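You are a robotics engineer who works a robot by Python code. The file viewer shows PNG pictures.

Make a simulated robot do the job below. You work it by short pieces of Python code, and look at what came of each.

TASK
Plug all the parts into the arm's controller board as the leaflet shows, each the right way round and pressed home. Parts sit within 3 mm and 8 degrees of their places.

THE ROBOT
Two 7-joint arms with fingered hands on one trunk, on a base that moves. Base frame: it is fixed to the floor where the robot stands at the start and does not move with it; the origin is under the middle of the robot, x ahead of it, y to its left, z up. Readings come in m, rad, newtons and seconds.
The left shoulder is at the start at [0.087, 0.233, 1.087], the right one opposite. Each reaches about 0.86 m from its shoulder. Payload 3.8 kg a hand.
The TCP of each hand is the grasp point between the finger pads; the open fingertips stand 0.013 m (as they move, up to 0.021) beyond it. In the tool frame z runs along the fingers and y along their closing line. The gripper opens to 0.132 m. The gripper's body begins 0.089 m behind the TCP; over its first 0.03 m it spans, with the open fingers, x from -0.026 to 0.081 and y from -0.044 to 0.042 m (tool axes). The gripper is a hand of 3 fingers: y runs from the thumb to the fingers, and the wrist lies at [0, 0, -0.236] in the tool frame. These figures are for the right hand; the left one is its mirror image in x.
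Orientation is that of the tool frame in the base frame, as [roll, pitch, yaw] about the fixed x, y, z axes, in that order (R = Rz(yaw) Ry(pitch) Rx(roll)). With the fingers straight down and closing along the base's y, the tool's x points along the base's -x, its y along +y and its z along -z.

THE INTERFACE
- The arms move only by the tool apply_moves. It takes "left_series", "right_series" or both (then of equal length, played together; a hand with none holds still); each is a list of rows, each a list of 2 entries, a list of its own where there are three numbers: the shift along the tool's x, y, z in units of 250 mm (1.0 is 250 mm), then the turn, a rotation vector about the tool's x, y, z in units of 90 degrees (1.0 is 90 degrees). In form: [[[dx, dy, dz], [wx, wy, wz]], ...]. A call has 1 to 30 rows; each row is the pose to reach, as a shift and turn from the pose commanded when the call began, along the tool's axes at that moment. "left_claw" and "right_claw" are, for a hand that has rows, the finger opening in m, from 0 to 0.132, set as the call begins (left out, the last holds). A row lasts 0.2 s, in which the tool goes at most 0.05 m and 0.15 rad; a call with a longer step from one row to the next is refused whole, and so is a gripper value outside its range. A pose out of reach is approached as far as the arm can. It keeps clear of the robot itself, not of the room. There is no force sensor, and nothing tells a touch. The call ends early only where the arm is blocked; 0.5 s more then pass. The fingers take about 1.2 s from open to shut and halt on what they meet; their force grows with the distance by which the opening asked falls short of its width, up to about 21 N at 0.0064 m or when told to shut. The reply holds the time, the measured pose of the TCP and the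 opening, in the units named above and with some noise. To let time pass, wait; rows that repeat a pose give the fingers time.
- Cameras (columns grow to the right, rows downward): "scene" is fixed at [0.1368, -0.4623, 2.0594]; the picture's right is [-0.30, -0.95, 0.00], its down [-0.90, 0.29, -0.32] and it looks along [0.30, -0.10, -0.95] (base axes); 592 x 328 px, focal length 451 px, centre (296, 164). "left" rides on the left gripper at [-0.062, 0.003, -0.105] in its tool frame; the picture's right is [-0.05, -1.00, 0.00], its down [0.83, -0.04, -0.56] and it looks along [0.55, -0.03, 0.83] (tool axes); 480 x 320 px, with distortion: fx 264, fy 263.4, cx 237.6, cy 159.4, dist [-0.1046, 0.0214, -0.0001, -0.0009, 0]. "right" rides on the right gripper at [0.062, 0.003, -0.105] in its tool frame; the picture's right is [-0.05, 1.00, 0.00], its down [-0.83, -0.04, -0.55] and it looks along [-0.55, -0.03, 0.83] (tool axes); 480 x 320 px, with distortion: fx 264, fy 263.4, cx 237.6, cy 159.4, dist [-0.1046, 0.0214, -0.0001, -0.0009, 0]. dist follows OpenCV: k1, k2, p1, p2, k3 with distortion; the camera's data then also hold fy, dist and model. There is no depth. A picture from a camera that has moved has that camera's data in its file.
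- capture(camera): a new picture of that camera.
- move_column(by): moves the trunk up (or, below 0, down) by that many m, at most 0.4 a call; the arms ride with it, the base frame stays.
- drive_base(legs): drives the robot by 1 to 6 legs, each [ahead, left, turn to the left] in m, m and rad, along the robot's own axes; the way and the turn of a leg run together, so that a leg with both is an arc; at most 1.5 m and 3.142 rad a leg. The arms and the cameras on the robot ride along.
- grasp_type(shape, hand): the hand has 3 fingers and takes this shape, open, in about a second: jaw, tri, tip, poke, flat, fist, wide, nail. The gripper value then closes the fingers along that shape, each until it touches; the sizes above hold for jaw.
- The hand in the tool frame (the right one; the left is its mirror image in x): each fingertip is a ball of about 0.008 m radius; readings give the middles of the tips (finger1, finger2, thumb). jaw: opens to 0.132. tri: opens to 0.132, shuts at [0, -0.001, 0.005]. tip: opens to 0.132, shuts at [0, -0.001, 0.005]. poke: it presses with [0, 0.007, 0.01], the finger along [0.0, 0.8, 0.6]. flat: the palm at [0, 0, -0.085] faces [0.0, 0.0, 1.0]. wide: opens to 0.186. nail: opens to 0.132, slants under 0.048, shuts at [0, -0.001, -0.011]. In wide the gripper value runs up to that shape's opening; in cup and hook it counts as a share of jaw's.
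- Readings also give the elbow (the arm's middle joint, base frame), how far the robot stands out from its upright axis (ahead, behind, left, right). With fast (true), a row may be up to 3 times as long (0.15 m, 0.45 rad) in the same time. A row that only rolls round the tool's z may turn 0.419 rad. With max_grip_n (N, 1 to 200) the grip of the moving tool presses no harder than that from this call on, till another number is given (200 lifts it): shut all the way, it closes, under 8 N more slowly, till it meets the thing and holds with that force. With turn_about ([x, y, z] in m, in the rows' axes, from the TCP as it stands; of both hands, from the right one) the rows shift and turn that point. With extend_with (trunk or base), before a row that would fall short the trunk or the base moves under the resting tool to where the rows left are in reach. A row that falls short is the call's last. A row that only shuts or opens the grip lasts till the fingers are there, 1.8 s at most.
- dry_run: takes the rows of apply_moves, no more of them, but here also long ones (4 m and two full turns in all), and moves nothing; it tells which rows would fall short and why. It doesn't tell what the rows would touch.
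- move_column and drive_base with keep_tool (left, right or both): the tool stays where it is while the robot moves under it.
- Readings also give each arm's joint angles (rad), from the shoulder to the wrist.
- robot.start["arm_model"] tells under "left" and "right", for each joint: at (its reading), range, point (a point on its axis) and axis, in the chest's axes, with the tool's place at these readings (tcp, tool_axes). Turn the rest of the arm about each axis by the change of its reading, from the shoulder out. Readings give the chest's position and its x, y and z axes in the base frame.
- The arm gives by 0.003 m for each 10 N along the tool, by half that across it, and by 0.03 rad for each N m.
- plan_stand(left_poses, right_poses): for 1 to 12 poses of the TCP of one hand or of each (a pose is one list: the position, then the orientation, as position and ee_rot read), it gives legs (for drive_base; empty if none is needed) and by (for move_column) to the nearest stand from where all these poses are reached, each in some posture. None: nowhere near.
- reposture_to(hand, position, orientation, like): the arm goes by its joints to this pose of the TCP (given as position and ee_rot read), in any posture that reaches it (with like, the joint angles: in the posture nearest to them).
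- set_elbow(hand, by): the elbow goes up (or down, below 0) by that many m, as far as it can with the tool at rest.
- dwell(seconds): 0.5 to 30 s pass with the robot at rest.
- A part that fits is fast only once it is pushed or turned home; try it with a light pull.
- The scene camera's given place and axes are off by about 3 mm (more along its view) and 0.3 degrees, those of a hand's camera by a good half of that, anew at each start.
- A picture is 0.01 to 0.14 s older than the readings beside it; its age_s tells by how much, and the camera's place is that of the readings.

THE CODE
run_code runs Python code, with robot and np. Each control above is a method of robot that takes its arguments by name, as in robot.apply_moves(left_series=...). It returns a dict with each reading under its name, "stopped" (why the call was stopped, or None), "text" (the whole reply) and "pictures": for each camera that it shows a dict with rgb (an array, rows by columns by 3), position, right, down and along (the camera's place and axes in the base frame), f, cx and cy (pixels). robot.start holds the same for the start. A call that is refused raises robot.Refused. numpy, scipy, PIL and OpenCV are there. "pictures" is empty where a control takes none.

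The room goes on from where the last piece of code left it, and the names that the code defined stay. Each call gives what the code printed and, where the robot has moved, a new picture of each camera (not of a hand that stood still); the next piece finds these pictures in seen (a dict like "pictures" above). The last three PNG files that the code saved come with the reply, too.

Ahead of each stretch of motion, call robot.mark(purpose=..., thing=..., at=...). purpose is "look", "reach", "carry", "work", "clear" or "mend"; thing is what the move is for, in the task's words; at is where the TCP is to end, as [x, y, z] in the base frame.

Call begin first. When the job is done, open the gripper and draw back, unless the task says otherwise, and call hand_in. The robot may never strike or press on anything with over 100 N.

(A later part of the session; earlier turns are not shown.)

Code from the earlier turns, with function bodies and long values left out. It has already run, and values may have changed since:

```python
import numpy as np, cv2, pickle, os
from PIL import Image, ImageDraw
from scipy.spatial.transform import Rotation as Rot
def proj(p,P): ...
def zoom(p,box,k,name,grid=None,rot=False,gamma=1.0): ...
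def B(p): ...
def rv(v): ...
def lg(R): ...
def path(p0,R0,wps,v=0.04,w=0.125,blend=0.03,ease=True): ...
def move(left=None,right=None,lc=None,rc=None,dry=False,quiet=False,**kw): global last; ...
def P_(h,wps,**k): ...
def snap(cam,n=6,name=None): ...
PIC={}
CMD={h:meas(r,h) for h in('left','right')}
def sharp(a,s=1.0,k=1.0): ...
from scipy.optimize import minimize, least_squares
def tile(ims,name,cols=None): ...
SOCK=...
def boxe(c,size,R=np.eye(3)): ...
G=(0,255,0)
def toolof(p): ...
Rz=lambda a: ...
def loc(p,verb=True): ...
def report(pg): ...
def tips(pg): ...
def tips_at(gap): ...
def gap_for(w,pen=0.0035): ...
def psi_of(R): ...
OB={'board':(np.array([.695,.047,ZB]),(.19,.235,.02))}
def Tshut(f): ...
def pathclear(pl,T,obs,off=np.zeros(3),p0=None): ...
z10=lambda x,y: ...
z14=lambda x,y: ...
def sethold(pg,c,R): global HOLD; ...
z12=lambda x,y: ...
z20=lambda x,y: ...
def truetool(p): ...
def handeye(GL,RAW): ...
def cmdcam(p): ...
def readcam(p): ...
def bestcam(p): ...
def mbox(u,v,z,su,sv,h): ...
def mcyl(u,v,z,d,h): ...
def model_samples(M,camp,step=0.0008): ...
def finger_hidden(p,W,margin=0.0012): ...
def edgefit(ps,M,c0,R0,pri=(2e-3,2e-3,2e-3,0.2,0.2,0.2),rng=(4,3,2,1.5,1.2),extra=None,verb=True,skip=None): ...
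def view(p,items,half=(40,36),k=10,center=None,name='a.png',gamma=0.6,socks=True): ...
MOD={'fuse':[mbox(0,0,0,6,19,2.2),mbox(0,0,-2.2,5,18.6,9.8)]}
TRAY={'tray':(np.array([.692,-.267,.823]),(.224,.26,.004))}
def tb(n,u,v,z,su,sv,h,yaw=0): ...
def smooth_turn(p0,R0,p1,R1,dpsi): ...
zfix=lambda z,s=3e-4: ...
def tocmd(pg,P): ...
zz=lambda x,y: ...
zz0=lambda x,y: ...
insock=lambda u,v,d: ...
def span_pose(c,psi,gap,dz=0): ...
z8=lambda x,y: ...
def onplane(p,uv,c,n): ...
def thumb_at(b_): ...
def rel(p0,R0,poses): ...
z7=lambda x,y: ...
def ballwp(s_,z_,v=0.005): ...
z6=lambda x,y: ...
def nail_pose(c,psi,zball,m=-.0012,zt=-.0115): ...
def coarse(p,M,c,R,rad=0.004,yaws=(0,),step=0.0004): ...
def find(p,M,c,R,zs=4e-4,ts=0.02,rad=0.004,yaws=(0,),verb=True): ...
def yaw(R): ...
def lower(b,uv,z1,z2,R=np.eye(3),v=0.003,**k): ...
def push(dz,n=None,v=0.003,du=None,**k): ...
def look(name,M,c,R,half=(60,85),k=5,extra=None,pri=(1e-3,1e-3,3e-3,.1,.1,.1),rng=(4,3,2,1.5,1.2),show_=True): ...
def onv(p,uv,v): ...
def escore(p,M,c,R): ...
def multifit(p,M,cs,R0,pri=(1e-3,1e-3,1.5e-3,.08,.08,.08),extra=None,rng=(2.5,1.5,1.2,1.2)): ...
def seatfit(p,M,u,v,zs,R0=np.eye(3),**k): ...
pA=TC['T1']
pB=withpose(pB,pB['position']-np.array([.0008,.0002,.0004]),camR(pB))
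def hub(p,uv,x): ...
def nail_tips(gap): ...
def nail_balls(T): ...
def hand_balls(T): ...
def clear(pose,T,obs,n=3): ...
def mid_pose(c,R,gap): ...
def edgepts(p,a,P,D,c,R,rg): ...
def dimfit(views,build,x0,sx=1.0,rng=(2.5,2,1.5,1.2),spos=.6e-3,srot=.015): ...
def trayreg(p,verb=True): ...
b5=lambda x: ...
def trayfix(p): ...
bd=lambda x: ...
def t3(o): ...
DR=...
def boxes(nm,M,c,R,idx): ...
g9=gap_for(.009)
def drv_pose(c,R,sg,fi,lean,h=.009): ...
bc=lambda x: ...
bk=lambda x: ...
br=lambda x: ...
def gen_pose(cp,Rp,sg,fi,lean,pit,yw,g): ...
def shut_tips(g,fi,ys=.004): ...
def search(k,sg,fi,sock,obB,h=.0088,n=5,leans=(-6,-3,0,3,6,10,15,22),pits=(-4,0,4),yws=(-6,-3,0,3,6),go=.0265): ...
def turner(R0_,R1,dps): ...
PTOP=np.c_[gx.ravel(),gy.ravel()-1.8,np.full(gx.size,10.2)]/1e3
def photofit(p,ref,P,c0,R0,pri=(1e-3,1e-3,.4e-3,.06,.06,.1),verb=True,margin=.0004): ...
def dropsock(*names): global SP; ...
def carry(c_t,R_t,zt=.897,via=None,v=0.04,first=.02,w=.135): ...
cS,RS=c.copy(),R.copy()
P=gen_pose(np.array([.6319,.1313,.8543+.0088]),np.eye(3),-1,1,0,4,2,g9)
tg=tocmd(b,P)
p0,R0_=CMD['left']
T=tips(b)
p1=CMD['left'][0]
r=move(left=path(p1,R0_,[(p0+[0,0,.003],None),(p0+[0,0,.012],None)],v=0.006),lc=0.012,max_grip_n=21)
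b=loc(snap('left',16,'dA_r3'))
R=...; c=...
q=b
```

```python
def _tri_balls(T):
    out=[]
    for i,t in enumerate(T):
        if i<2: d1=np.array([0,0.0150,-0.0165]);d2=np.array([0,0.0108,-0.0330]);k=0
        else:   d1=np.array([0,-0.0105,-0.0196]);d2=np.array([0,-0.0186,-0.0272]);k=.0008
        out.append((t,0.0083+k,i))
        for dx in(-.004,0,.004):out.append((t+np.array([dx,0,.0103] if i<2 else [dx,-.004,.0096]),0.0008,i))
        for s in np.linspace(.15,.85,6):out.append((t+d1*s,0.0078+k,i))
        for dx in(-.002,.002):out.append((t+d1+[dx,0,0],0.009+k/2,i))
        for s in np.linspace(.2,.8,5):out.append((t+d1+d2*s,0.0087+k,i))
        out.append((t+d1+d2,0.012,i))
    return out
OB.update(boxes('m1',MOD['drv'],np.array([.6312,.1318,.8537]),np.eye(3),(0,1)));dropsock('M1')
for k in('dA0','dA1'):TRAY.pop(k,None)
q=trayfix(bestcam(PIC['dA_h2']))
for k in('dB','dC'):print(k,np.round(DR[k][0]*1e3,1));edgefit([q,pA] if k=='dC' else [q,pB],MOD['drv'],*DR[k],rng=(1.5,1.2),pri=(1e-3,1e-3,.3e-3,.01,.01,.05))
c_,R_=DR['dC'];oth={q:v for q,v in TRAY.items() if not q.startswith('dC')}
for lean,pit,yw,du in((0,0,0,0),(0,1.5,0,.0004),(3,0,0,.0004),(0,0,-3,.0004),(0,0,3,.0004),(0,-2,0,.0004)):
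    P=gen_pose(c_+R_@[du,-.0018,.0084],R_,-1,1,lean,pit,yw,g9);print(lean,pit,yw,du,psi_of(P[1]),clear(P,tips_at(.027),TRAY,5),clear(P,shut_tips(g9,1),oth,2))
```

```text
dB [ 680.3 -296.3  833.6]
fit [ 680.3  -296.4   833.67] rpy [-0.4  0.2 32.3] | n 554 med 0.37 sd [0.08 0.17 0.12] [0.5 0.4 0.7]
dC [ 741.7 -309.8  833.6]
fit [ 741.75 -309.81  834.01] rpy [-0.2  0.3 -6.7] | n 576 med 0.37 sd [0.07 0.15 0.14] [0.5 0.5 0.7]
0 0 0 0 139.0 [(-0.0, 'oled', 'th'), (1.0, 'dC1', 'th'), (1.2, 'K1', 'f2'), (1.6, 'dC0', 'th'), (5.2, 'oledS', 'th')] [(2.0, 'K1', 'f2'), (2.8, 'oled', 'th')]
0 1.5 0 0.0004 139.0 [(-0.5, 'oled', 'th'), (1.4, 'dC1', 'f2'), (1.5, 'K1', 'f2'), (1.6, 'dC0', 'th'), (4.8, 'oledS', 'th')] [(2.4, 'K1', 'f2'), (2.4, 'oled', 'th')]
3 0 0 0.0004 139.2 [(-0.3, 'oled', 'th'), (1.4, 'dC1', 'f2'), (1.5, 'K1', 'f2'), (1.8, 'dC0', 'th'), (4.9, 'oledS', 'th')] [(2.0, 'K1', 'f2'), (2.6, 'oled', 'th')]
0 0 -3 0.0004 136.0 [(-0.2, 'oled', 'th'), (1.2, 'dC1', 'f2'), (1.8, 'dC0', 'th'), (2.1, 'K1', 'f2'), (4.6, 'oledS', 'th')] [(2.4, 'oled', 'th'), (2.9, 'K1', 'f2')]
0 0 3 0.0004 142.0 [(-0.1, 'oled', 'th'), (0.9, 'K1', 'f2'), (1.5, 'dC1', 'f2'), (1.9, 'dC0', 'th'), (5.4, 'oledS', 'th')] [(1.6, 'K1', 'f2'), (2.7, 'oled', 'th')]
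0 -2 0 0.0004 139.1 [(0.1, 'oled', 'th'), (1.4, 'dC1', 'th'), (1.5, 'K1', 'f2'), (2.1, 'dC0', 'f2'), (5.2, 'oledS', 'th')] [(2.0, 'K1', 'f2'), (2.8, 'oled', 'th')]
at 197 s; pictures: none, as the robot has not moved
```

```python
DR['dC']=(np.array([.74175,-.3098,.8338]),Rz(-6.8));c_,R_=DR['dC'];GO=np.array([.0003,-.0005,.0085]);GP=(-1,1,0,.5,0)
P=gen_pose(c_+R_@GO,R_,*GP,g9);print(clear(P,tips_at(.027),TRAY,6),clear(P,shut_tips(g9,1),oth,2))
Pm=gen_pose(np.array([.6313,.0918,.8536])+GO-[0,0,.001],np.eye(3),*GP,g9);print(clear(Pm,shut_tips(g9,1),OB,3),clear(Pm,tips_at(.029),OB,3))
def approach(P,h=.016,zt=.903,first=.012,v=.045,w=.14,dps=None,back=.004):
    p0,R0_=CMD['left'];hv=P[0]+[0,0,h]
    if dps is None:dps=(psi_of(P[1])-psi_of(R0_)+180)%360-180
    Rs=turner(R0_,P[1],dps);d=hv-p0;d[2]=0;e=d/np.linalg.norm(d)
    a=p0+e*.008+[0,0,first];m1=p0+e*.05;m1[2]=zt;m2=hv-e*.05;m2[2]=zt
    return P_('left',[(a,Rs(.03),.025),(m1,Rs(.2)),(m2,Rs(.92)),(hv-e*back+[0,0,.018],Rs(1),.035),(hv,Rs(1),.015)],v=v,w=w)
def allobs(): return {**{k+'_b':v for k,v in OB.items()},**TRAY}
pl=approach(P);print(len(pl),pathclear(pl,tips_at(.027),allobs()))
robot.mark(purpose='reach',thing='second red driver',at=B(P[0]))
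r=move(left=pl,lc=0.0105);print(r['left_fingertips'])
p=bestcam(snap('left',12,'dC_h'))
c,R=find(p,MOD['drv'],c_,R_,zs=6e-4,ts=.005,rad=.003,yaws=(-2,0,2));T=tips(p)
view(p,[(MOD['drv'],c,R,G)],half=(50,50),k=8,socks=False)
```

```text
[(0.2, 'oled', 'th'), (1.3, 'dC1', 'th'), (2.0, 'dC0', 'th'), (2.3, 'K1', 'f2'), (5.9, 'oledS', 'th'), (7.5, 'tray', 'f1')] [(3.1, 'K1', 'f2'), (3.2, 'oled', 'th')]
[(-0.0, 'M21', 'f2'), (1.8, 'M20', 'th'), (5.3, 'm11', 'f1')] [(1.1, 'm11', 'f1'), (1.7, 'm10', 'f1'), (3.4, 'M20', 'th')]
14 ((5.6, 'K1', 'f2'), (5.6, 'K1', 'f2'))
t 200.3 stopped None chest [0.1855, -0.3897, 1.0757]
left T [ 0.7467 -0.3043  0.862 ] err mm [ 1.3  0.8 -0.4] rot err deg [-0.09 -0.06  0.  ] open 0.0112 q [2.234, 0.74, -1.676, 1.557, -1.222, 1.339, 0.501]
[[-0.0116, 0.0128, 0.0048], [0.0116, 0.0138, 0.0054], [-0.0006, -0.0135, 0.0037]]
fit [ 741.87 -310.29  833.82] rpy [-0.1  0.  -6. ] | n 166 med 0.27 sd [0.2  0.22 0.5 ] [0.3 0.3 0.9]
tips [[744.7, -288.3, 856.0], [728.8, -305.3, 856.3], [757.5, -313.8, 856.0]]
box (188, 79) k 8
at 200 s; pictures: scene, left, a.png
```

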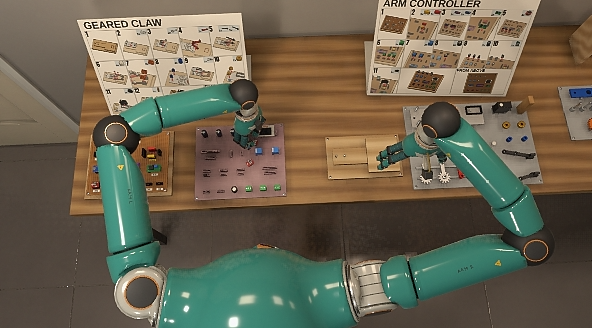

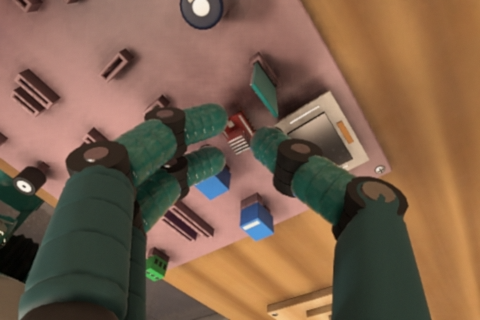

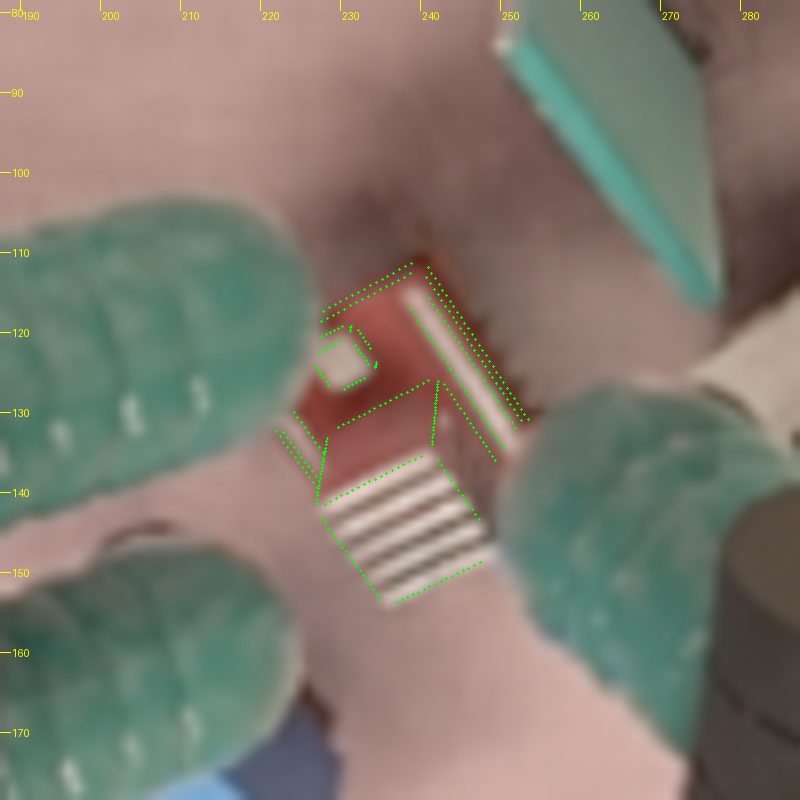

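```python
cD,RD=c.copy(),Rz(-6.5)
P=gen_pose(cD+RD@(GO+[0,0,.0003]),RD,*GP,g9);tg=tocmd(p,P);print((tg[0]-CMD['left'][0])*1e3)
r=move(left=P_('left',[(tg[0]+[0,0,.009],tg[1]),tg],v=0.005),quiet=True);print(r['left_fingertips'])
p=bestcam(snap('left',16,'dC_h2'))
c,R=find(p,MOD['drv'],cD,RD,zs=4e-4,ts=.005,rad=.002);T=tips(p);print('rel',np.round((T-c)@R*1e3-[0,-1.8,0],1).tolist());REF=(p,c,R)
view(p,[(MOD['drv'],c,R,G)],half=(50,50),k=8,socks=False)
```

```text
[ -1.7234  -0.0887 -13.7762]
[[-0.0116, 0.0128, 0.0048], [0.0116, 0.0138, 0.0054], [-0.0006, -0.0135, 0.0037]]
fit [ 741.35 -310.89  833.82] rpy [-0.1 -0.  -6.1] | n 171 med 0.26 sd [0.17 0.18 0.34] [0.3 0.3 0.8]
tips [[742.0, -288.6, 842.3], [726.1, -305.5, 842.6], [754.8, -314.0, 842.3]]
rel [[-1.8, 24.1, 8.5], [-15.8, 5.5, 8.8], [13.7, 0.1, 8.5]]
box (190, 90) k 8
at 202 s; pictures: scene, left, a.png
```

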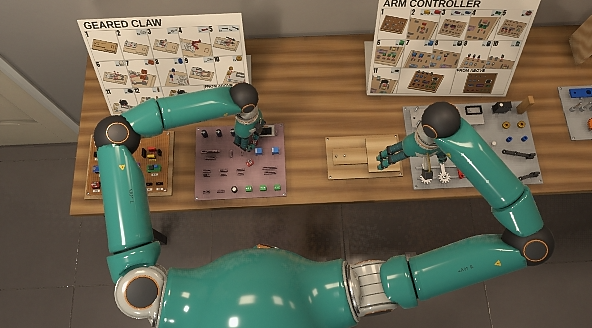

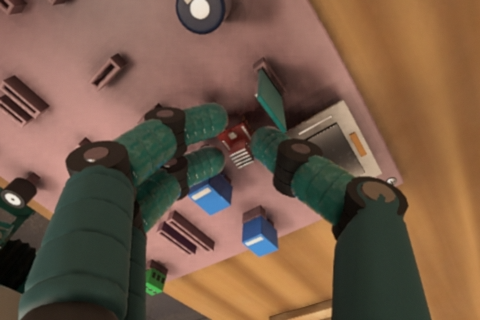

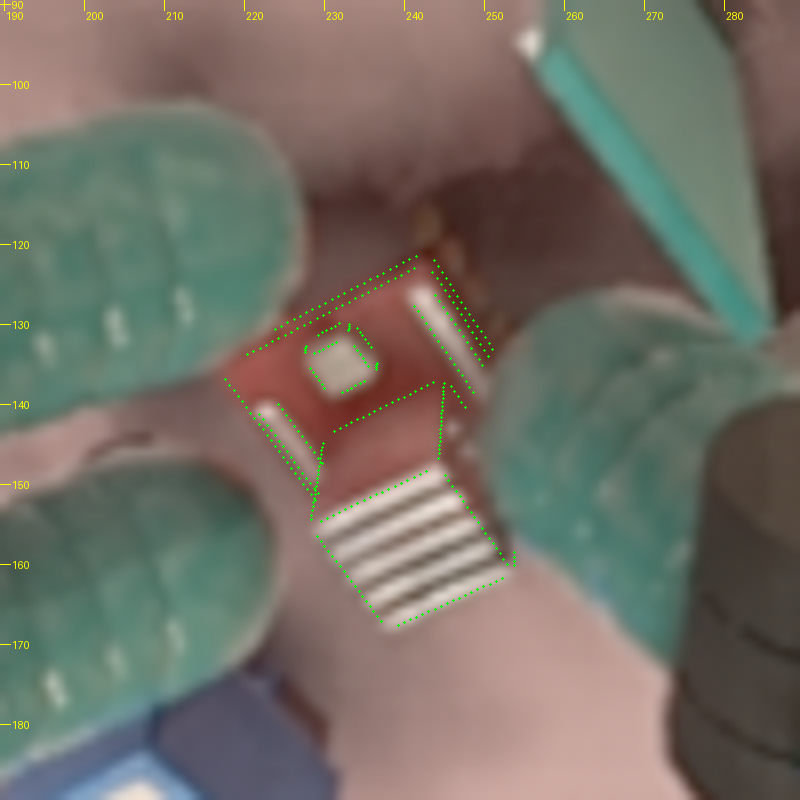

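```python
p0,R0_=CMD['left'];tg=(p0+R@[.0015,-.0014,0],R0_)
r=move(left=[tg],quiet=True)
p=bestcam(snap('left',16,'dC_h3'))
c,R=find(p,MOD['drv'],c,R,zs=4e-4,ts=.005,rad=.002);T=tips(p);print('rel',np.round((T-c)@R*1e3-[0,-1.8,0],1).tolist());REF=(p,c,R)
r=move(left=[tg]*5,lc=0.0,max_grip_n=7,quiet=True);print(r['left_fingertips'])
p=bestcam(snap('left',16,'dC_g'))
c,R=photofit(p,REF,PTOP,c+[-.001,0,0],R,pri=(1e-3,1e-3,.3e-3,.04,.04,.1));T=tips(p);print('rel',np.round((T-c)@R*1e3-[0,-1.8,0],1).tolist())
tile([view(q,[(MOD['drv'],c_,R_,G)],half=(32,36),k=10,socks=False,name=None) for q,c_,R_ in(REF,(p,c,R))],'a.png')
```

```text
fit [ 740.95 -310.39  833.77] rpy [-0.1 -0.  -6.5] | n 181 med 0.35 sd [0.17 0.19 0.35] [0.3 0.3 0.8]
tips [[742.8, -289.6, 842.9], [726.9, -306.6, 843.2], [755.6, -315.1, 842.9]]
rel [[-0.5, 22.6, 9.1], [-14.4, 4.0, 9.4], [15.1, -1.2, 9.1]]
[[-0.0125, 0.0055, 0.0029], [0.0116, 0.0101, 0.0057], [-0.0002, -0.0075, 0.0038]]
photo [ 740.78 -310.48  833.78] rpy [-2.1 -1.9 -9.1] | n 519 cost 23.3 sd [0.28 0.22 0.29] [0.6 1.5 0.9]
tips [[748.9, -293.6, 844.3], [729.6, -308.9, 842.7], [750.7, -311.4, 843.1]]
rel [[5.7, 19.3, 11.0], [-11.0, 1.2, 9.2], [10.2, 2.1, 9.0]]
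box (205, 102) k 10
box (205, 102) k 10
at 204 s; pictures: scene, left, a.png
```

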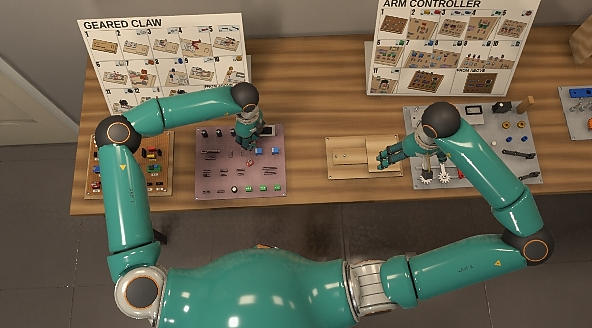

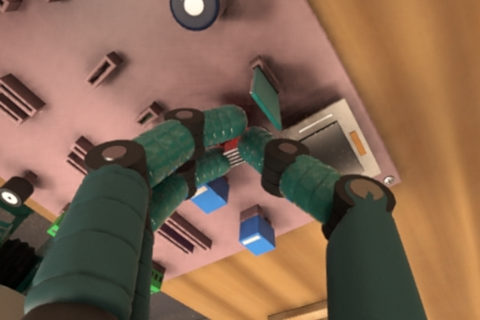

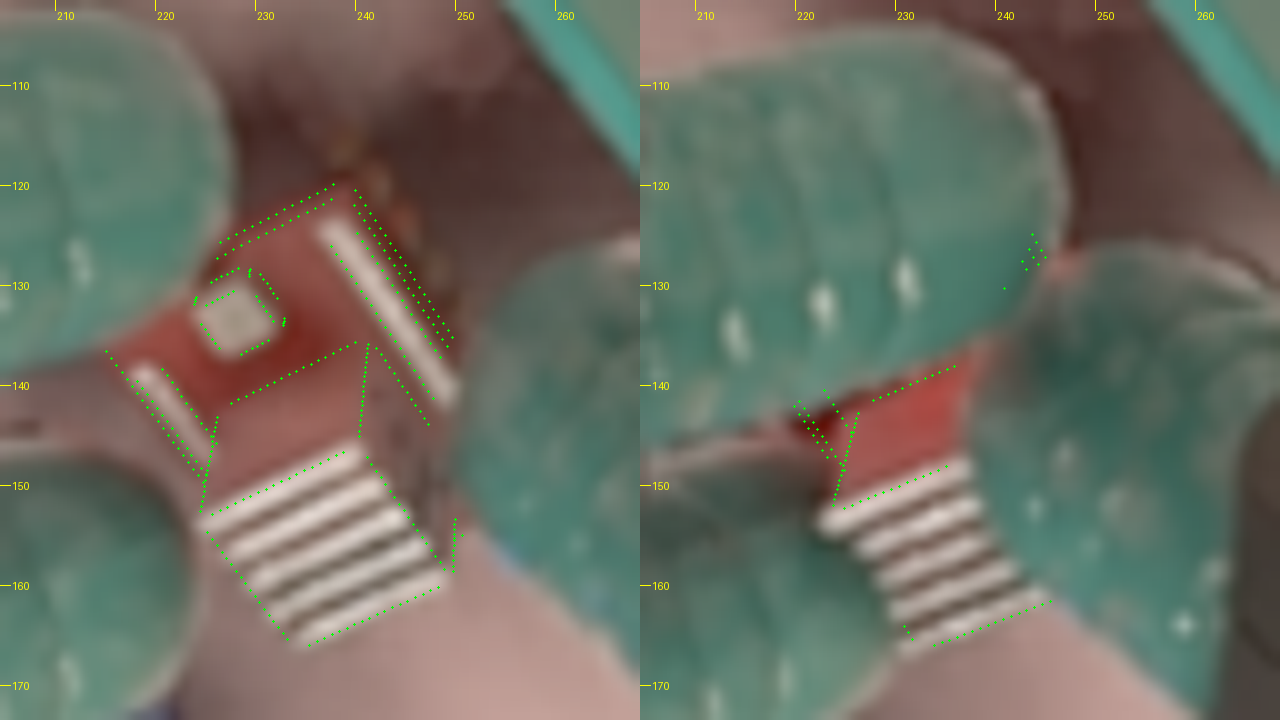

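```python
def ov(q,c,R,box,k=20,gamma=.6,M=None):
    im=zoom(sharp(q['rgb'],1,.6),box,k,None,grid=5,gamma=gamma);d=ImageDraw.Draw(im)
    for m in (M or MOD['drv'][1:2]):
        for a_,b_ in boxe(m[1],m[2]):
            W=np.linspace(a_,b_,12)@R.T+c
            for x,y in (proj(q,W)-box[:2]+.5)*k:d.ellipse([x-1.2,y-1.2,x+1.2,y+1.2],fill=(0,255,0))
    return im
def photo2(p,ref,c0,R0,**k):
    global finger_hidden
    fh=finger_hidden
    def only_thumb(q,W,margin=0):
        T=np.array(q['read']['left_fingertips']);tt,Rt=toolof(q);o=q['position'];V=W-o;V/=np.linalg.norm(V,axis=1)[:,None];cc=tt+Rt@T[2]-o;t=V@cc
        return cc@cc-t*t<.0094**2
    finger_hidden=only_thumb
    try:return photofit(p,ref,PTOP2,c0,R0,**k)
    finally:finger_hidden=fh
gx,gy=np.meshgrid(np.arange(-4.9,4.91,.25),np.arange(-4.9,4.91,.25));PTOP2=np.c_[gx.ravel(),gy.ravel()-1.8,np.full(gx.size,10.2)]/1e3
c,R=photo2(p,REF,c+[-.0007,0,0],R,pri=(1e-3,1e-3,.3e-3,.04,.04,.1))
tile([ov(*REF,(215,130,255,172)),ov(p,c,R,(215,130,255,172))],'a.png')
```

```text
photo [ 741.27 -310.62  833.68] rpy [-2.1 -3.7 -8.5] | n 1075 cost 41.8 sd [0.26 0.21 0.29] [0.6 1.5 0.9]
at 204 s; pictures: a.png
```

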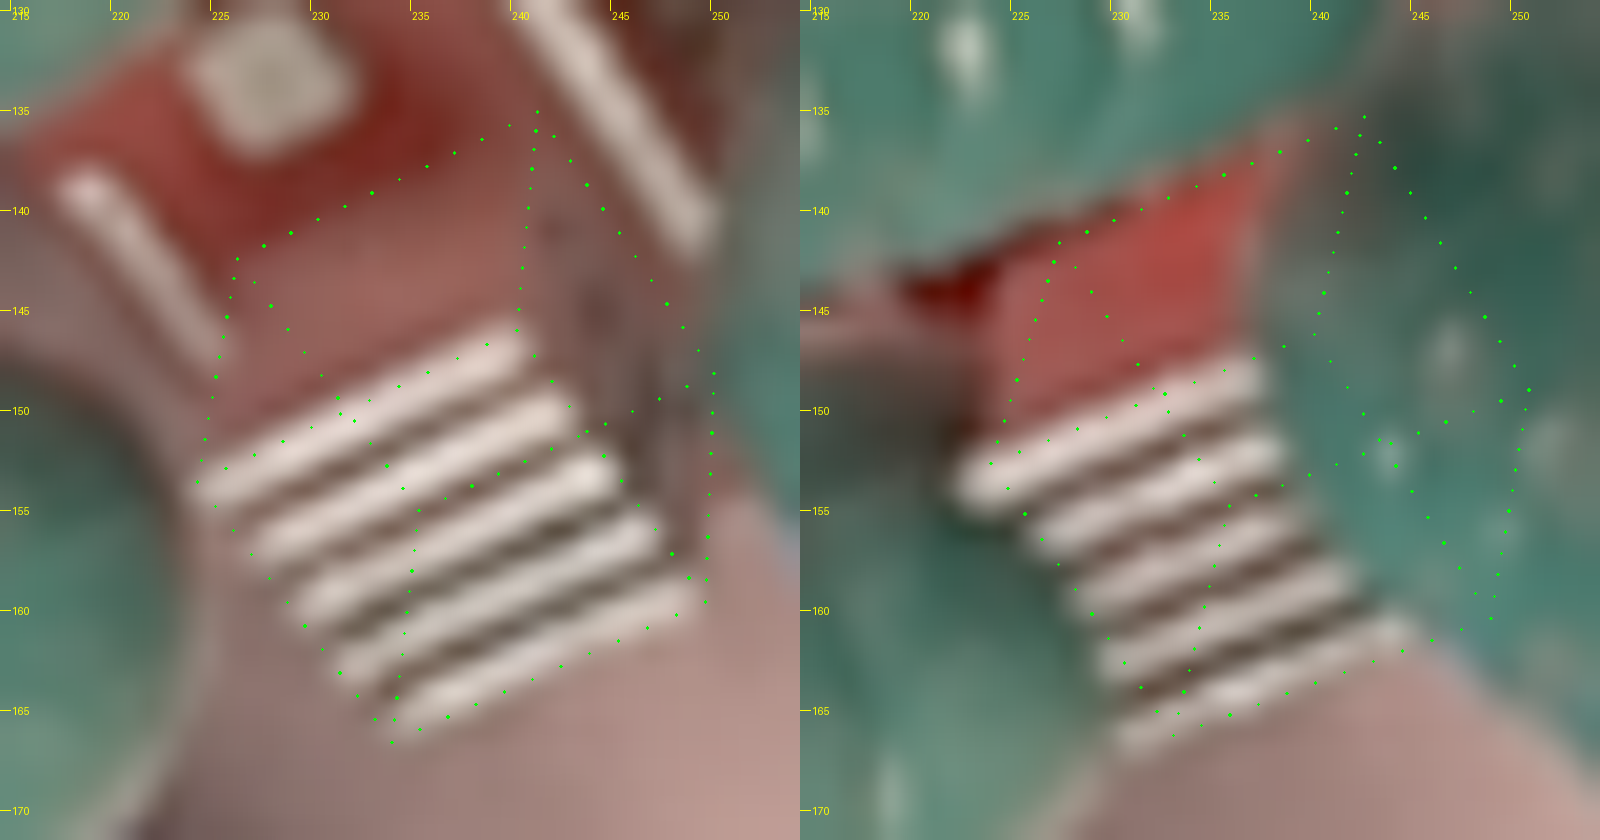

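```python
def pickfit(p,pts,lines,c0,R0,pri=(2e-3,2e-3,.3e-3,.04,.03,.1),sig=.3):
    S=np.array([1e-3]*3+[.02]*3)
    def f(y):
        x=y*S;R=rv(x[3:])@R0;c=c0+x[:3];o=[]
        for m,uv in pts:o+=list((proj(p,c+R@np.array(m)/1e3)-uv)/sig)
        for m1,m2,uv in lines:
            a,b_=proj(p,np.array([m1,m2])@R.T/1e3+c);t=(b_-a)/np.linalg.norm(b_-a);o.append(((uv[0]-a[0])*-t[1]+(uv[1]-a[1])*t[0])/sig)
        return np.r_[o,x/np.array(pri)]
    o=least_squares(f,np.zeros(6));x=o.x*S;c,R=c0+x[:3],rv(x[3:])@R0;sd=np.sqrt(np.diag(np.linalg.inv(o.jac.T@o.jac)))*S
    print('pick',np.round(c*1e3,2),np.round(Rot.from_matrix(R).as_euler('xyz',degrees=True),1),'res',np.round(o.fun[:-6]*sig,1),'sd',np.round(sd[:3]*1e3,2),np.round(np.degrees(sd[3:]),1));return c,R
TL,TR,BL,BR,TLb=[-4.5,2.7,10.2],[4.5,2.7,10.2],[-4.5,-6.3,10.2],[4.5,-6.3,10.2],[-4.5,2.7,0]
c,R=pickfit(p,[(TL,(222.7,153.4)),(BL,(230.8,167.1))],[(TL,TR,(236.5,147.4)),(BL,BR,(244.5,162)),(TL,TLb,(224.6,143.5))],REF[1],REF[2])
sethold(p,c,R);REF2=(p,c,R);T=tips(p);print('rel',np.round((T-c)@R*1e3-[0,-1.8,0],1).tolist())
p0,R0_=CMD['left'];robot.mark(purpose='carry',thing='second red driver',at=B([.6355,.097,.868]))
r=move(left=path(p0,R0_,[(p0+[0,0,.012],None)],v=0.005),quiet=True);print(r['left_fingertips'])
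p=bestcam(snap('left',16,'dC_g2'));c,R=report(p)
tile([ov(*REF2,(215,130,255,172)),ov(p,c,R,(215,130,255,172))],'a.png')
```

```text
pick [ 739.82 -310.21  833.77] [ -1.7   0.3 -10.7] res [-0.3 -0.2  0.2 -0.1 -0.2 -0.   0.1] sd [0.26 0.24 0.3 ] [1.1 1.3 1. ]
tips [[748.9, -293.6, 844.3], [729.6, -308.9, 842.7], [750.7, -311.4, 843.1]]
rel [[5.8, 19.4, 11.1], [-10.4, 0.9, 8.8], [10.9, 2.3, 9.4]]
[[-0.0119, 0.0043, 0.0026], [0.0116, 0.0101, 0.0057], [-0.0002, -0.0075, 0.0038]]
part [ 740.01 -310.76  845.18] [ -1.8   0.3 -10.7]
at 205 s; pictures: scene, left, a.png
```

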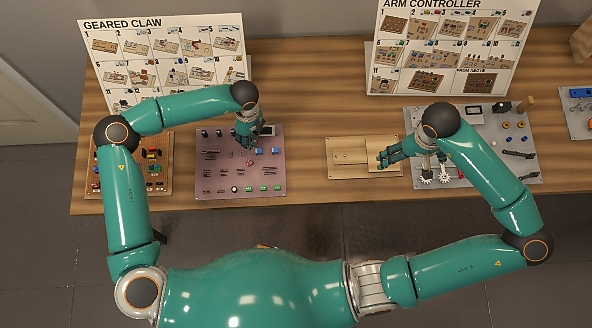

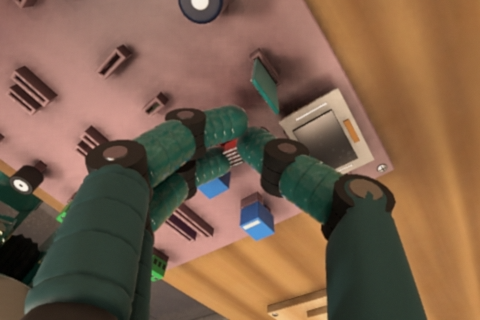

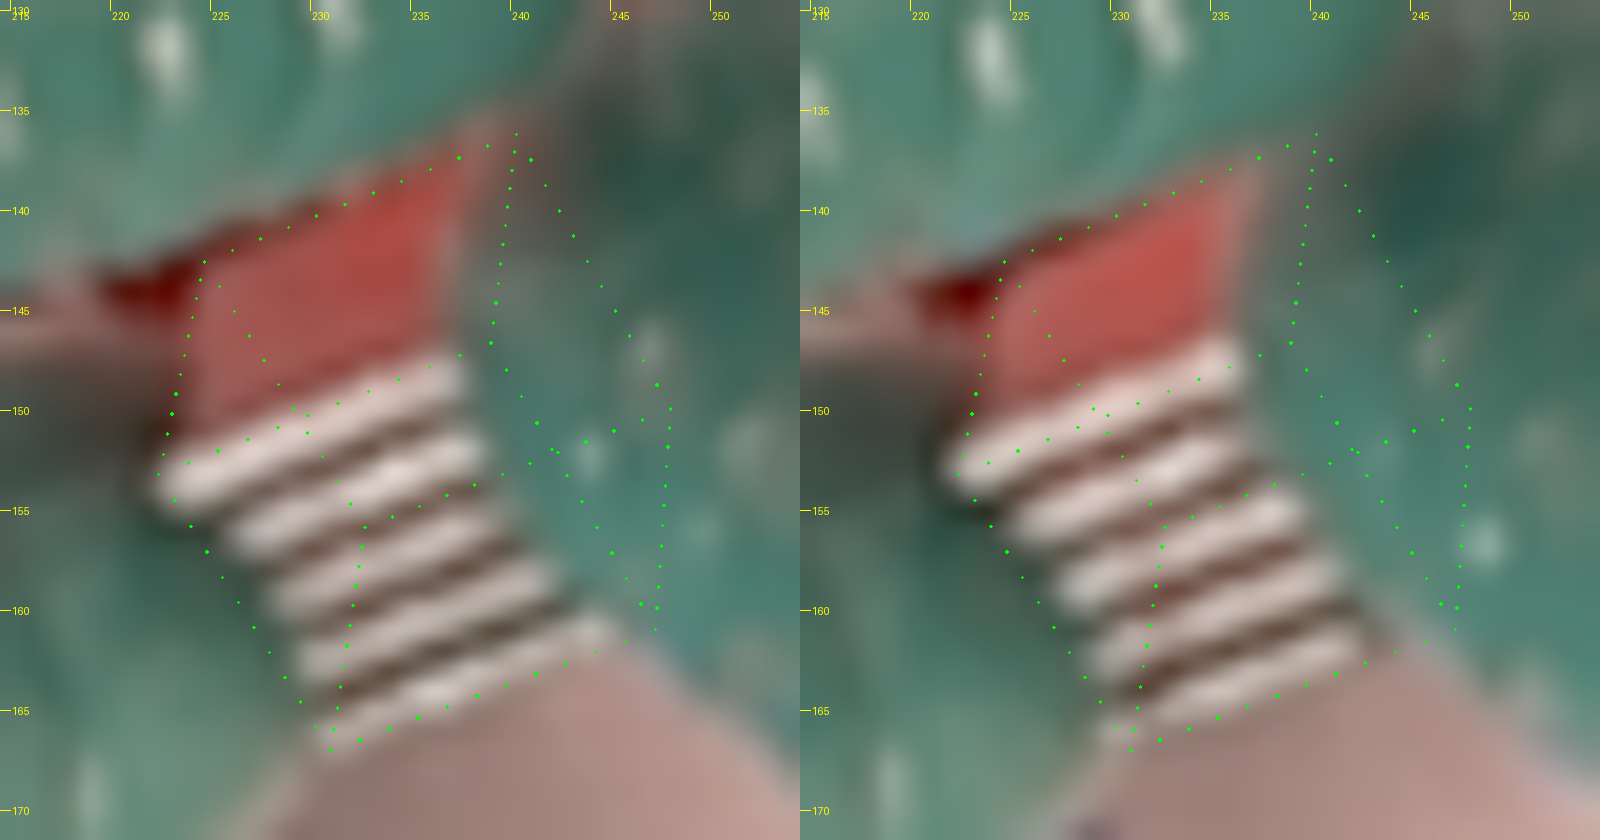

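```python
c,R=pickfit(p,[(TL,(222.2,152.7)),(BL,(230.1,166.8))],[(TL,TR,(236,146.5)),(BL,BR,(242.5,162.5)),(TL,TLb,(224.4,143.5))],c-[0,0,.0002],R,pri=(2e-3,2e-3,.3e-3,.02,.02,.1))
sethold(p,c,R);REF2=(p,c,R)
pl=carry([.6313,.0918,.8665],np.eye(3),zt=.905,first=.028)
print(pathclear(pl,np.array(r['left_fingertips']),{k:v for k,v in allobs().items() if not k.startswith('dC')}))
r=move(left=pl);print(r['left_fingertips'])
b=loc(snap('left',16,'dC_b'));c,R=report(b)
tile([ov(*REF2,(215,130,255,172)),ov(b,c,R,(215,130,255,172))],'a.png')
view(b,[(MOD['drv'],c,R,G)],half=(70,70),k=6,name='b.png')
```

```text
pick [ 739.87 -310.72  845.01] [ -3.2   0.3 -11.2] res [-0.2 -0.2  0.3 -0.1 -0.6  0.2  0.2] sd [0.23 0.21 0.29] [0.8 1.  1. ]
((5.7, 'K1', 'f2'), (13.1, 'm11_b', 'f1'))
t 208.1 stopped None chest [0.187, -0.3916, 1.0764]
left T [0.6349 0.0977 0.8822] err mm [-0.4  1.4  0.7] rot err deg [ 0.01  0.01 -0.2 ] open 0.0001 q [2.18, 1.92, -1.784, 2.065, -1.384, 1.463, 0.038]
[[-0.0122, 0.0029, 0.0039], [0.0118, 0.0092, 0.0056], [0.0, -0.008, 0.0036]]
cell 0 0 cost 0.195 next 0.242 | tool-cmd mm [ 0.14 -0.34 -0.78] deg [-0.04  0.02 -0.14]
part [630.82  92.36 866.73] [-0.   0.  -0.1]
box (165, 69) k 6
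at 208 s; pictures: scene, left, a.png, b.png
```

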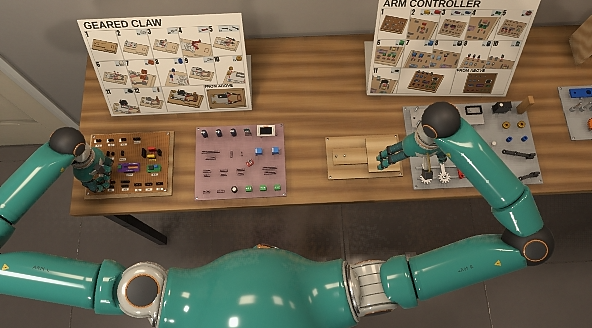

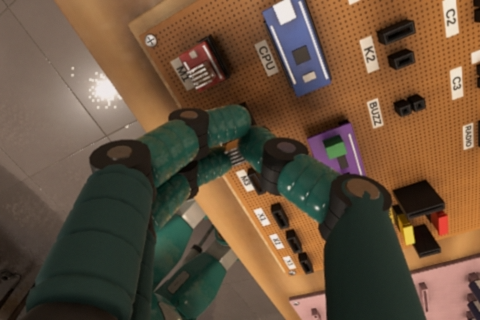

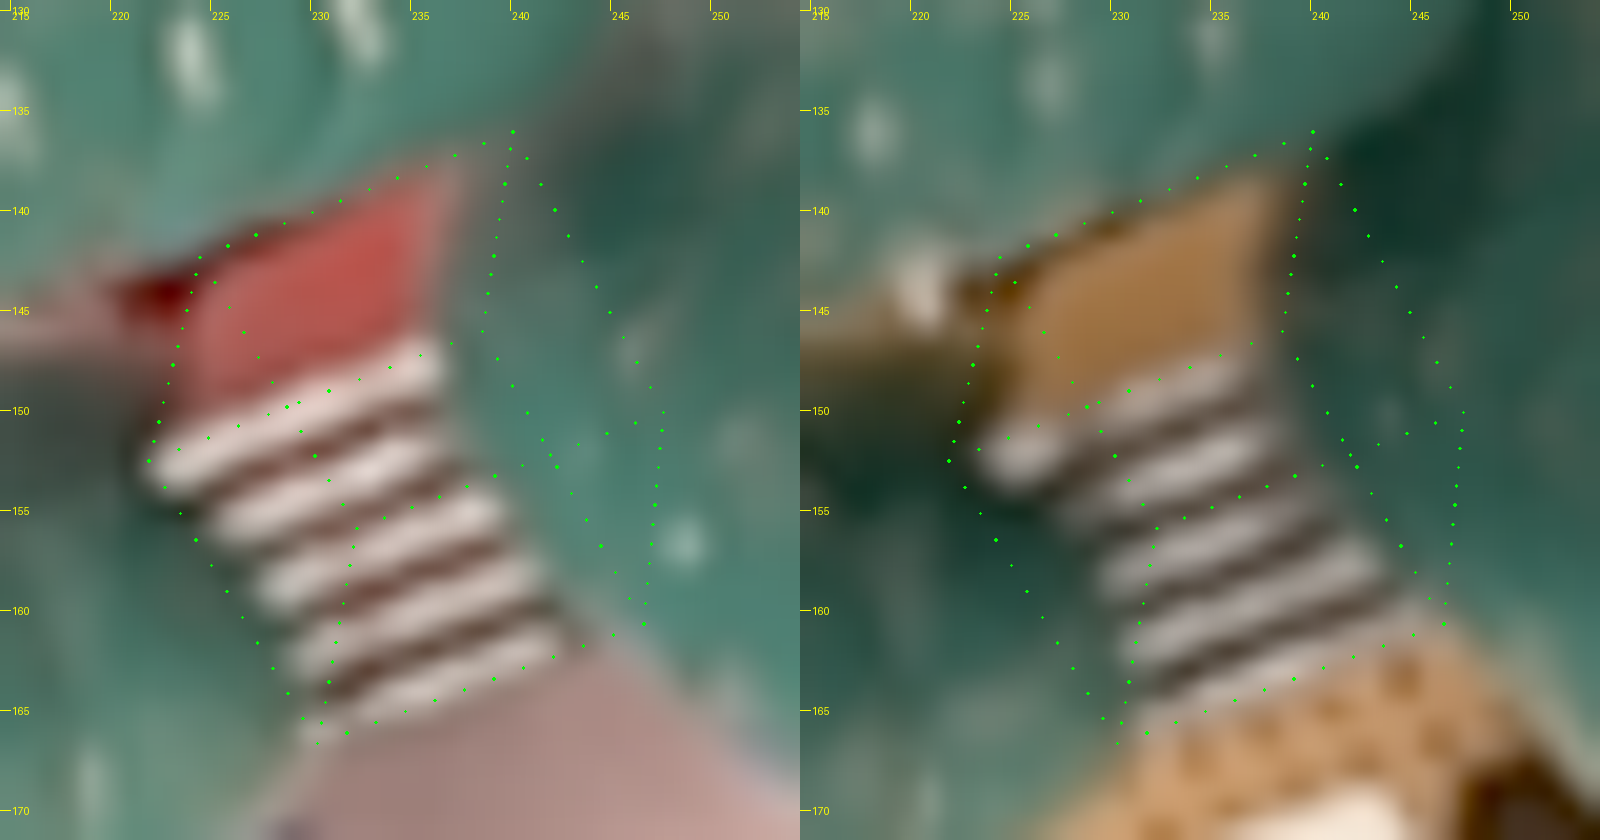

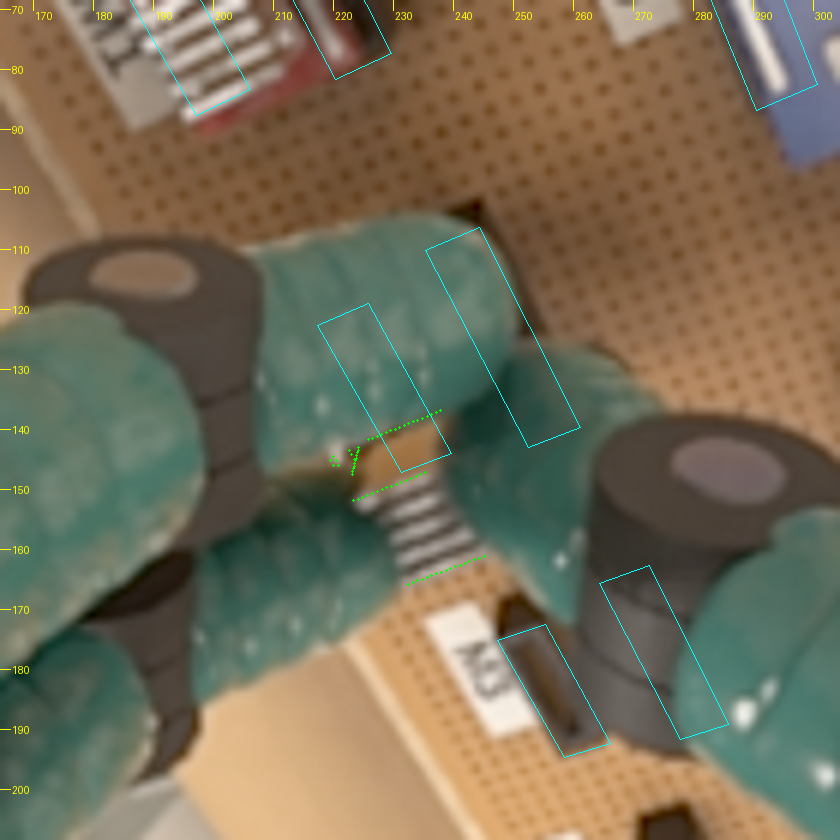

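```python
c,R=pickfit(b,[(TL,(223.7,152.4)),(BL,(231.6,166.5))],[(TL,TR,(236.5,146.7)),(BL,BR,(244,161.7)),(TL,TLb,(225.9,143.5))],c,R,pri=(2e-3,2e-3,.3e-3,.02,.015,.05))
sethold(b,c,R);REF3=(b,c,R)
robot.mark(purpose='work',thing='second red driver',at=B([.635,.096,.868]))
r=lower(b,(.6312,.0917),.862,.8562);print(r['left_fingertips'])
b=loc(snap('left',16,'dC_b2'));c,R=report(b)
tile([ov(*REF3,(215,130,255,172)),ov(b,c,R,(215,130,255,172))],'a.png')
```

```text
pick [631.58  92.14 866.69] [-0.7  0.   0.2] res [-0.3 -0.2  0.3 -0.1 -0.3 -0.2  0.2] sd [0.19 0.22 0.3 ] [0.9 0.8 1. ]
t 209.3 stopped None chest [0.1866, -0.3918, 1.0765]
left T [0.6351 0.0962 0.874 ] err mm [0.2 0.4 3. ] rot err deg [ 0.2  -0.11  0.14] open 0.0001 q [2.162, 1.909, -1.789, 2.073, -1.407, 1.445, 0.058]
[[-0.0122, 0.0029, 0.0039], [0.0118, 0.0092, 0.0056], [0.0, -0.008, 0.0036]]
cell 0 0 cost 0.189 next 0.240 | tool-cmd mm [ 0.77 -0.81  1.99] deg [ 0.09 -0.09  0.05]
part [631.87  91.25 858.95] [ 0.1 -0.1  0.2]
at 209 s; pictures: scene, left, a.png
```

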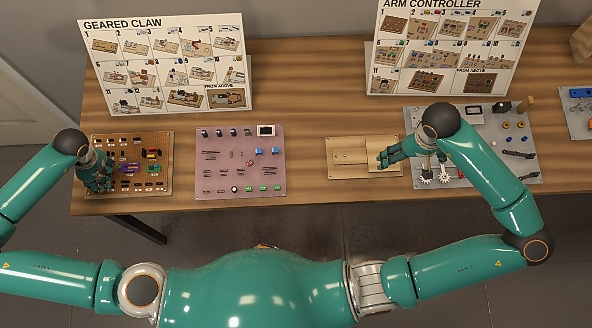

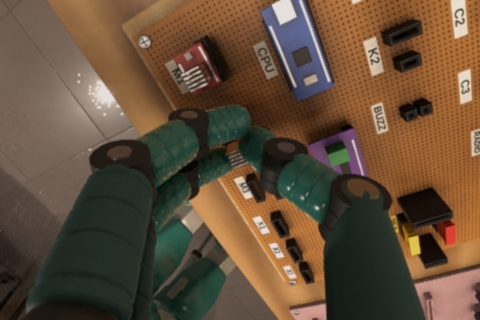

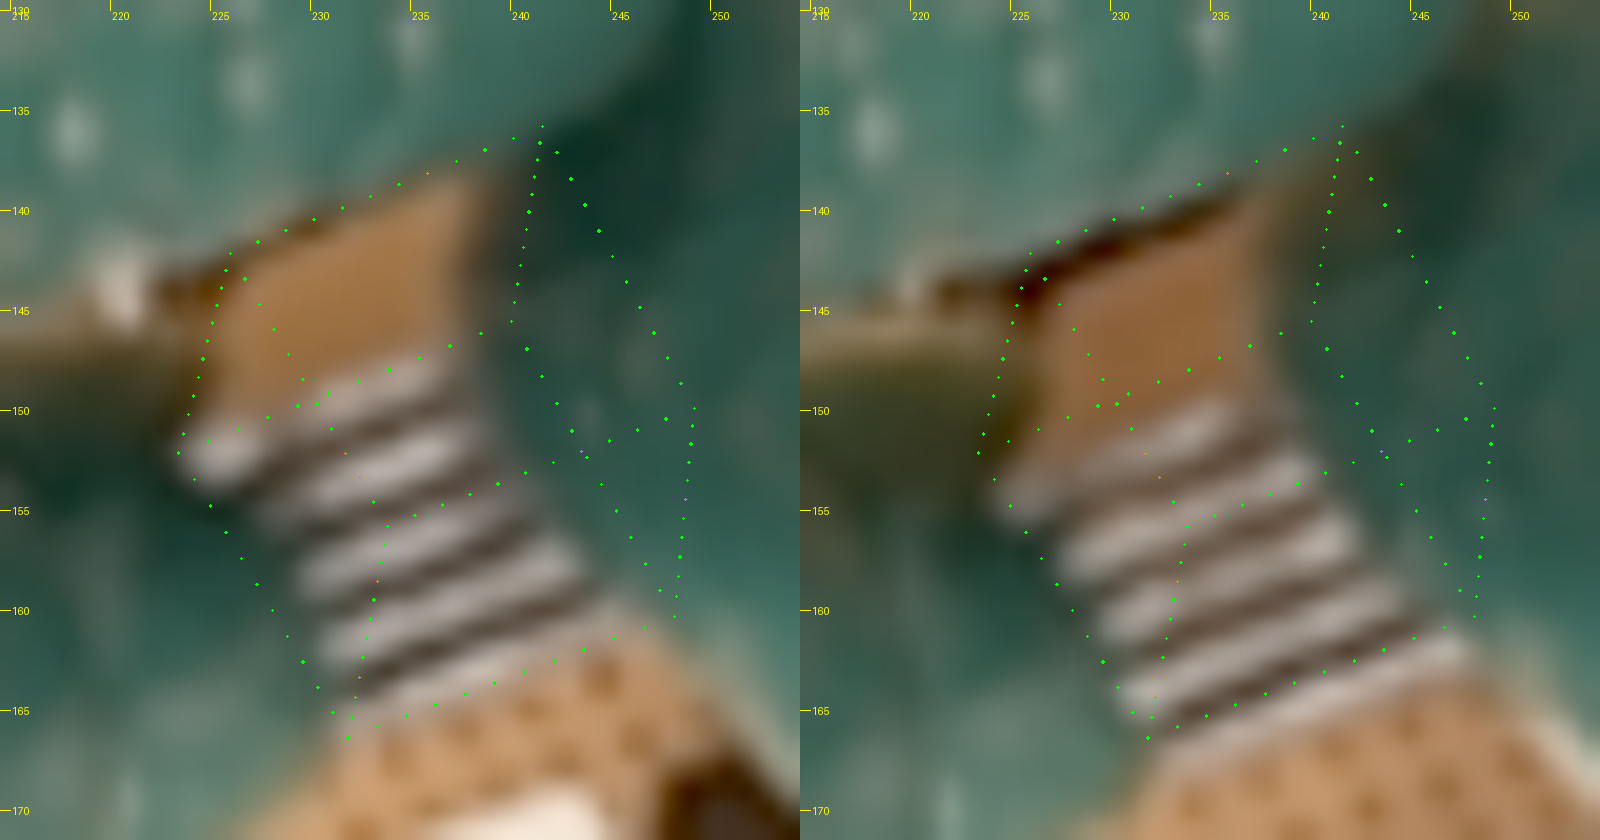

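```python
c,R=pickfit(b,[(TL,(224.3,154.3)),(BL,(232.3,168.6))],[(TL,TR,(236,149.2)),(BL,BR,(247.5,163.2)),(TL,TLb,(226.7,144.5))],c+[0,0,.0013],R,pri=(.4e-3,.4e-3,1e-3,.02,.015,.05))
T=tips(b);print('rel',np.round((T-c)@R*1e3-[0,-1.8,0],1).tolist())
for s,L in((6.35,8.2),(-6.35,6.4)):print('pin tips',[np.round((c+R@np.array([s,y,-11])/1e3)*1e3,1).tolist() for y in(L,-L)])
cc,RR=multifit(b,MOD['drv'],[(.6310,.1318,z) for z in(.853,.854)],np.eye(3),rng=(1.5,1.2,1.2))
# where are the empty sockets in this picture's frame?
def sockfit(b,names):
    L=[s for n in names for s in SOCK[n]];c0=np.array([np.mean([s[0] for s in L]),np.mean([s[1] for s in L]),850])
    M=[mbox(s[0]-c0[0],s[1]-c0[1],0,s[2],s[3],8.5) for s in L];c,R=edgefit(b,M,c0/1e3,np.eye(3),rng=(2,1.5,1.2),pri=(1e-3,1e-3,.1e-3,.001,.001,.001),verb=False);print(names,np.round(c*1e3-c0,2))
for q in(b,REF3[0],loc(PIC['dA_r3'],False),loc(PIC['cpu_out'],False),loc(PIC['sv_free'],False)):
    for n in(['M3'],['M2'],['K2']):
        try:sockfit(q,n)
        except Exception as e:print(n,'-')
    print()
view(b,[(MOD['drv'],cc,RR,G)],half=(45,40),k=10)
```

```text
pick [632.25  90.84 860.61] [-0.2  0.  -0.2] res [-0.2 -0.2  0.2 -0.  -0.3  0.1  0.2] sd [0.22 0.27 0.52] [0.8 0.7 0.9]
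tips [[639.0, 107.2, 869.7], [621.6, 89.5, 867.9], [642.4, 91.2, 868.8]]
rel [[6.6, 18.2, 9.2], [-10.7, 0.4, 7.3], [10.2, 2.2, 8.2]]
pin tips [[638.6, 99.0, 849.6], [638.6, 82.6, 849.6]]
pin tips [[625.9, 97.2, 849.6], [625.9, 84.4, 849.6]]
best 1.027 [630.75 131.69 853.26] [ 0.3 -0.7  0.3] | others [(1.026, np.float64(853.5))]
['M3'] [-0.43  0.02 -0.01]
['M2'] [ 0.01 -0.41  0.  ]
['K2'] [ 0.44 -0.06 -0.02]

['M3'] [-0.29  0.18  0.  ]
['M2'] [-0.27 -0.08  0.  ]
['K2'] [ 0.46 -0.06 -0.02]

['M3'] [-0.35  0.28 -0.01]
['M2'] [-0.37  0.28 -0.  ]
['K2'] [ 0.41 -0.01 -0.02]

['M3'] [-0.47  0.07  0.01]
['M2'] [-0.43  0.28  0.  ]
['K2'] [-0.04  0.11 -0.  ]

['M3'] [-0.41 -0.03  0.  ]
['M2'] [-0.38 -0.03  0.02]
['K2'] [ 0.43 -0.06 -0.01]

box (153, 27) k 10
at 209 s; pictures: a.png
```

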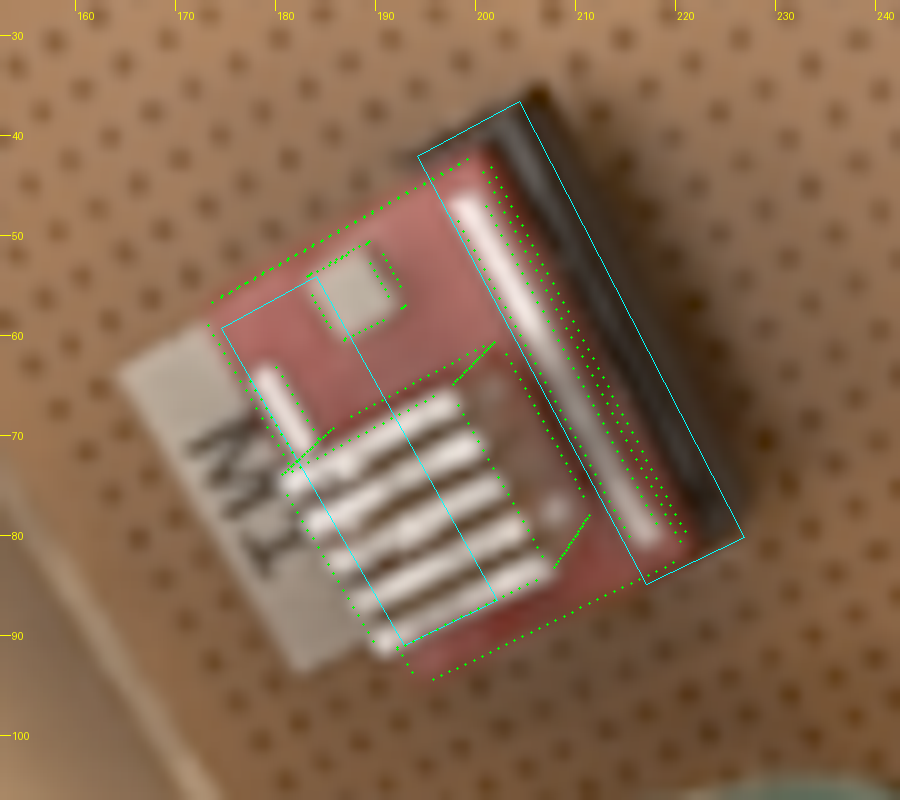

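```python
sethold(b,c,R);REF3=(b,c,R)
robot.mark(purpose='mend',thing='second red driver',at=B([.634,.097,.877]))
p0,R0_=CMD['left'];tt,Rt=toolof(b)
d=np.array([.6310,.09185,.8622])-c;p1=tt+d-np.array([.0005,-.0006,-.0008]);print((p1-p0)*1e3)
r=move(left=[(p0+[0,0,.003],R0_),(p1*[1,1,0]+[0,0,p0[2]+.0052],R0_),(p1,R0_)],quiet=True);print(r['left_fingertips'])
b=loc(snap('left',16,'dC_b3'));c,R=report(b)
tile([ov(*REF3,(215,130,255,172)),ov(b,c,R,(215,130,255,172))],'a.png')
```

```text
[-0.978   0.8002  4.3761]
[[-0.0113, 0.0032, 0.0029], [0.0118, 0.0092, 0.0056], [0.0, -0.008, 0.0036]]
cell 0 0 cost 0.189 next 0.244 | tool-cmd mm [ 0.03 -0.25 -1.44] deg [0.04 0.08 0.09]
part [630.49  92.18 861.57] [-0.3  0.2 -0.2]
at 210 s; pictures: scene, a.png
```

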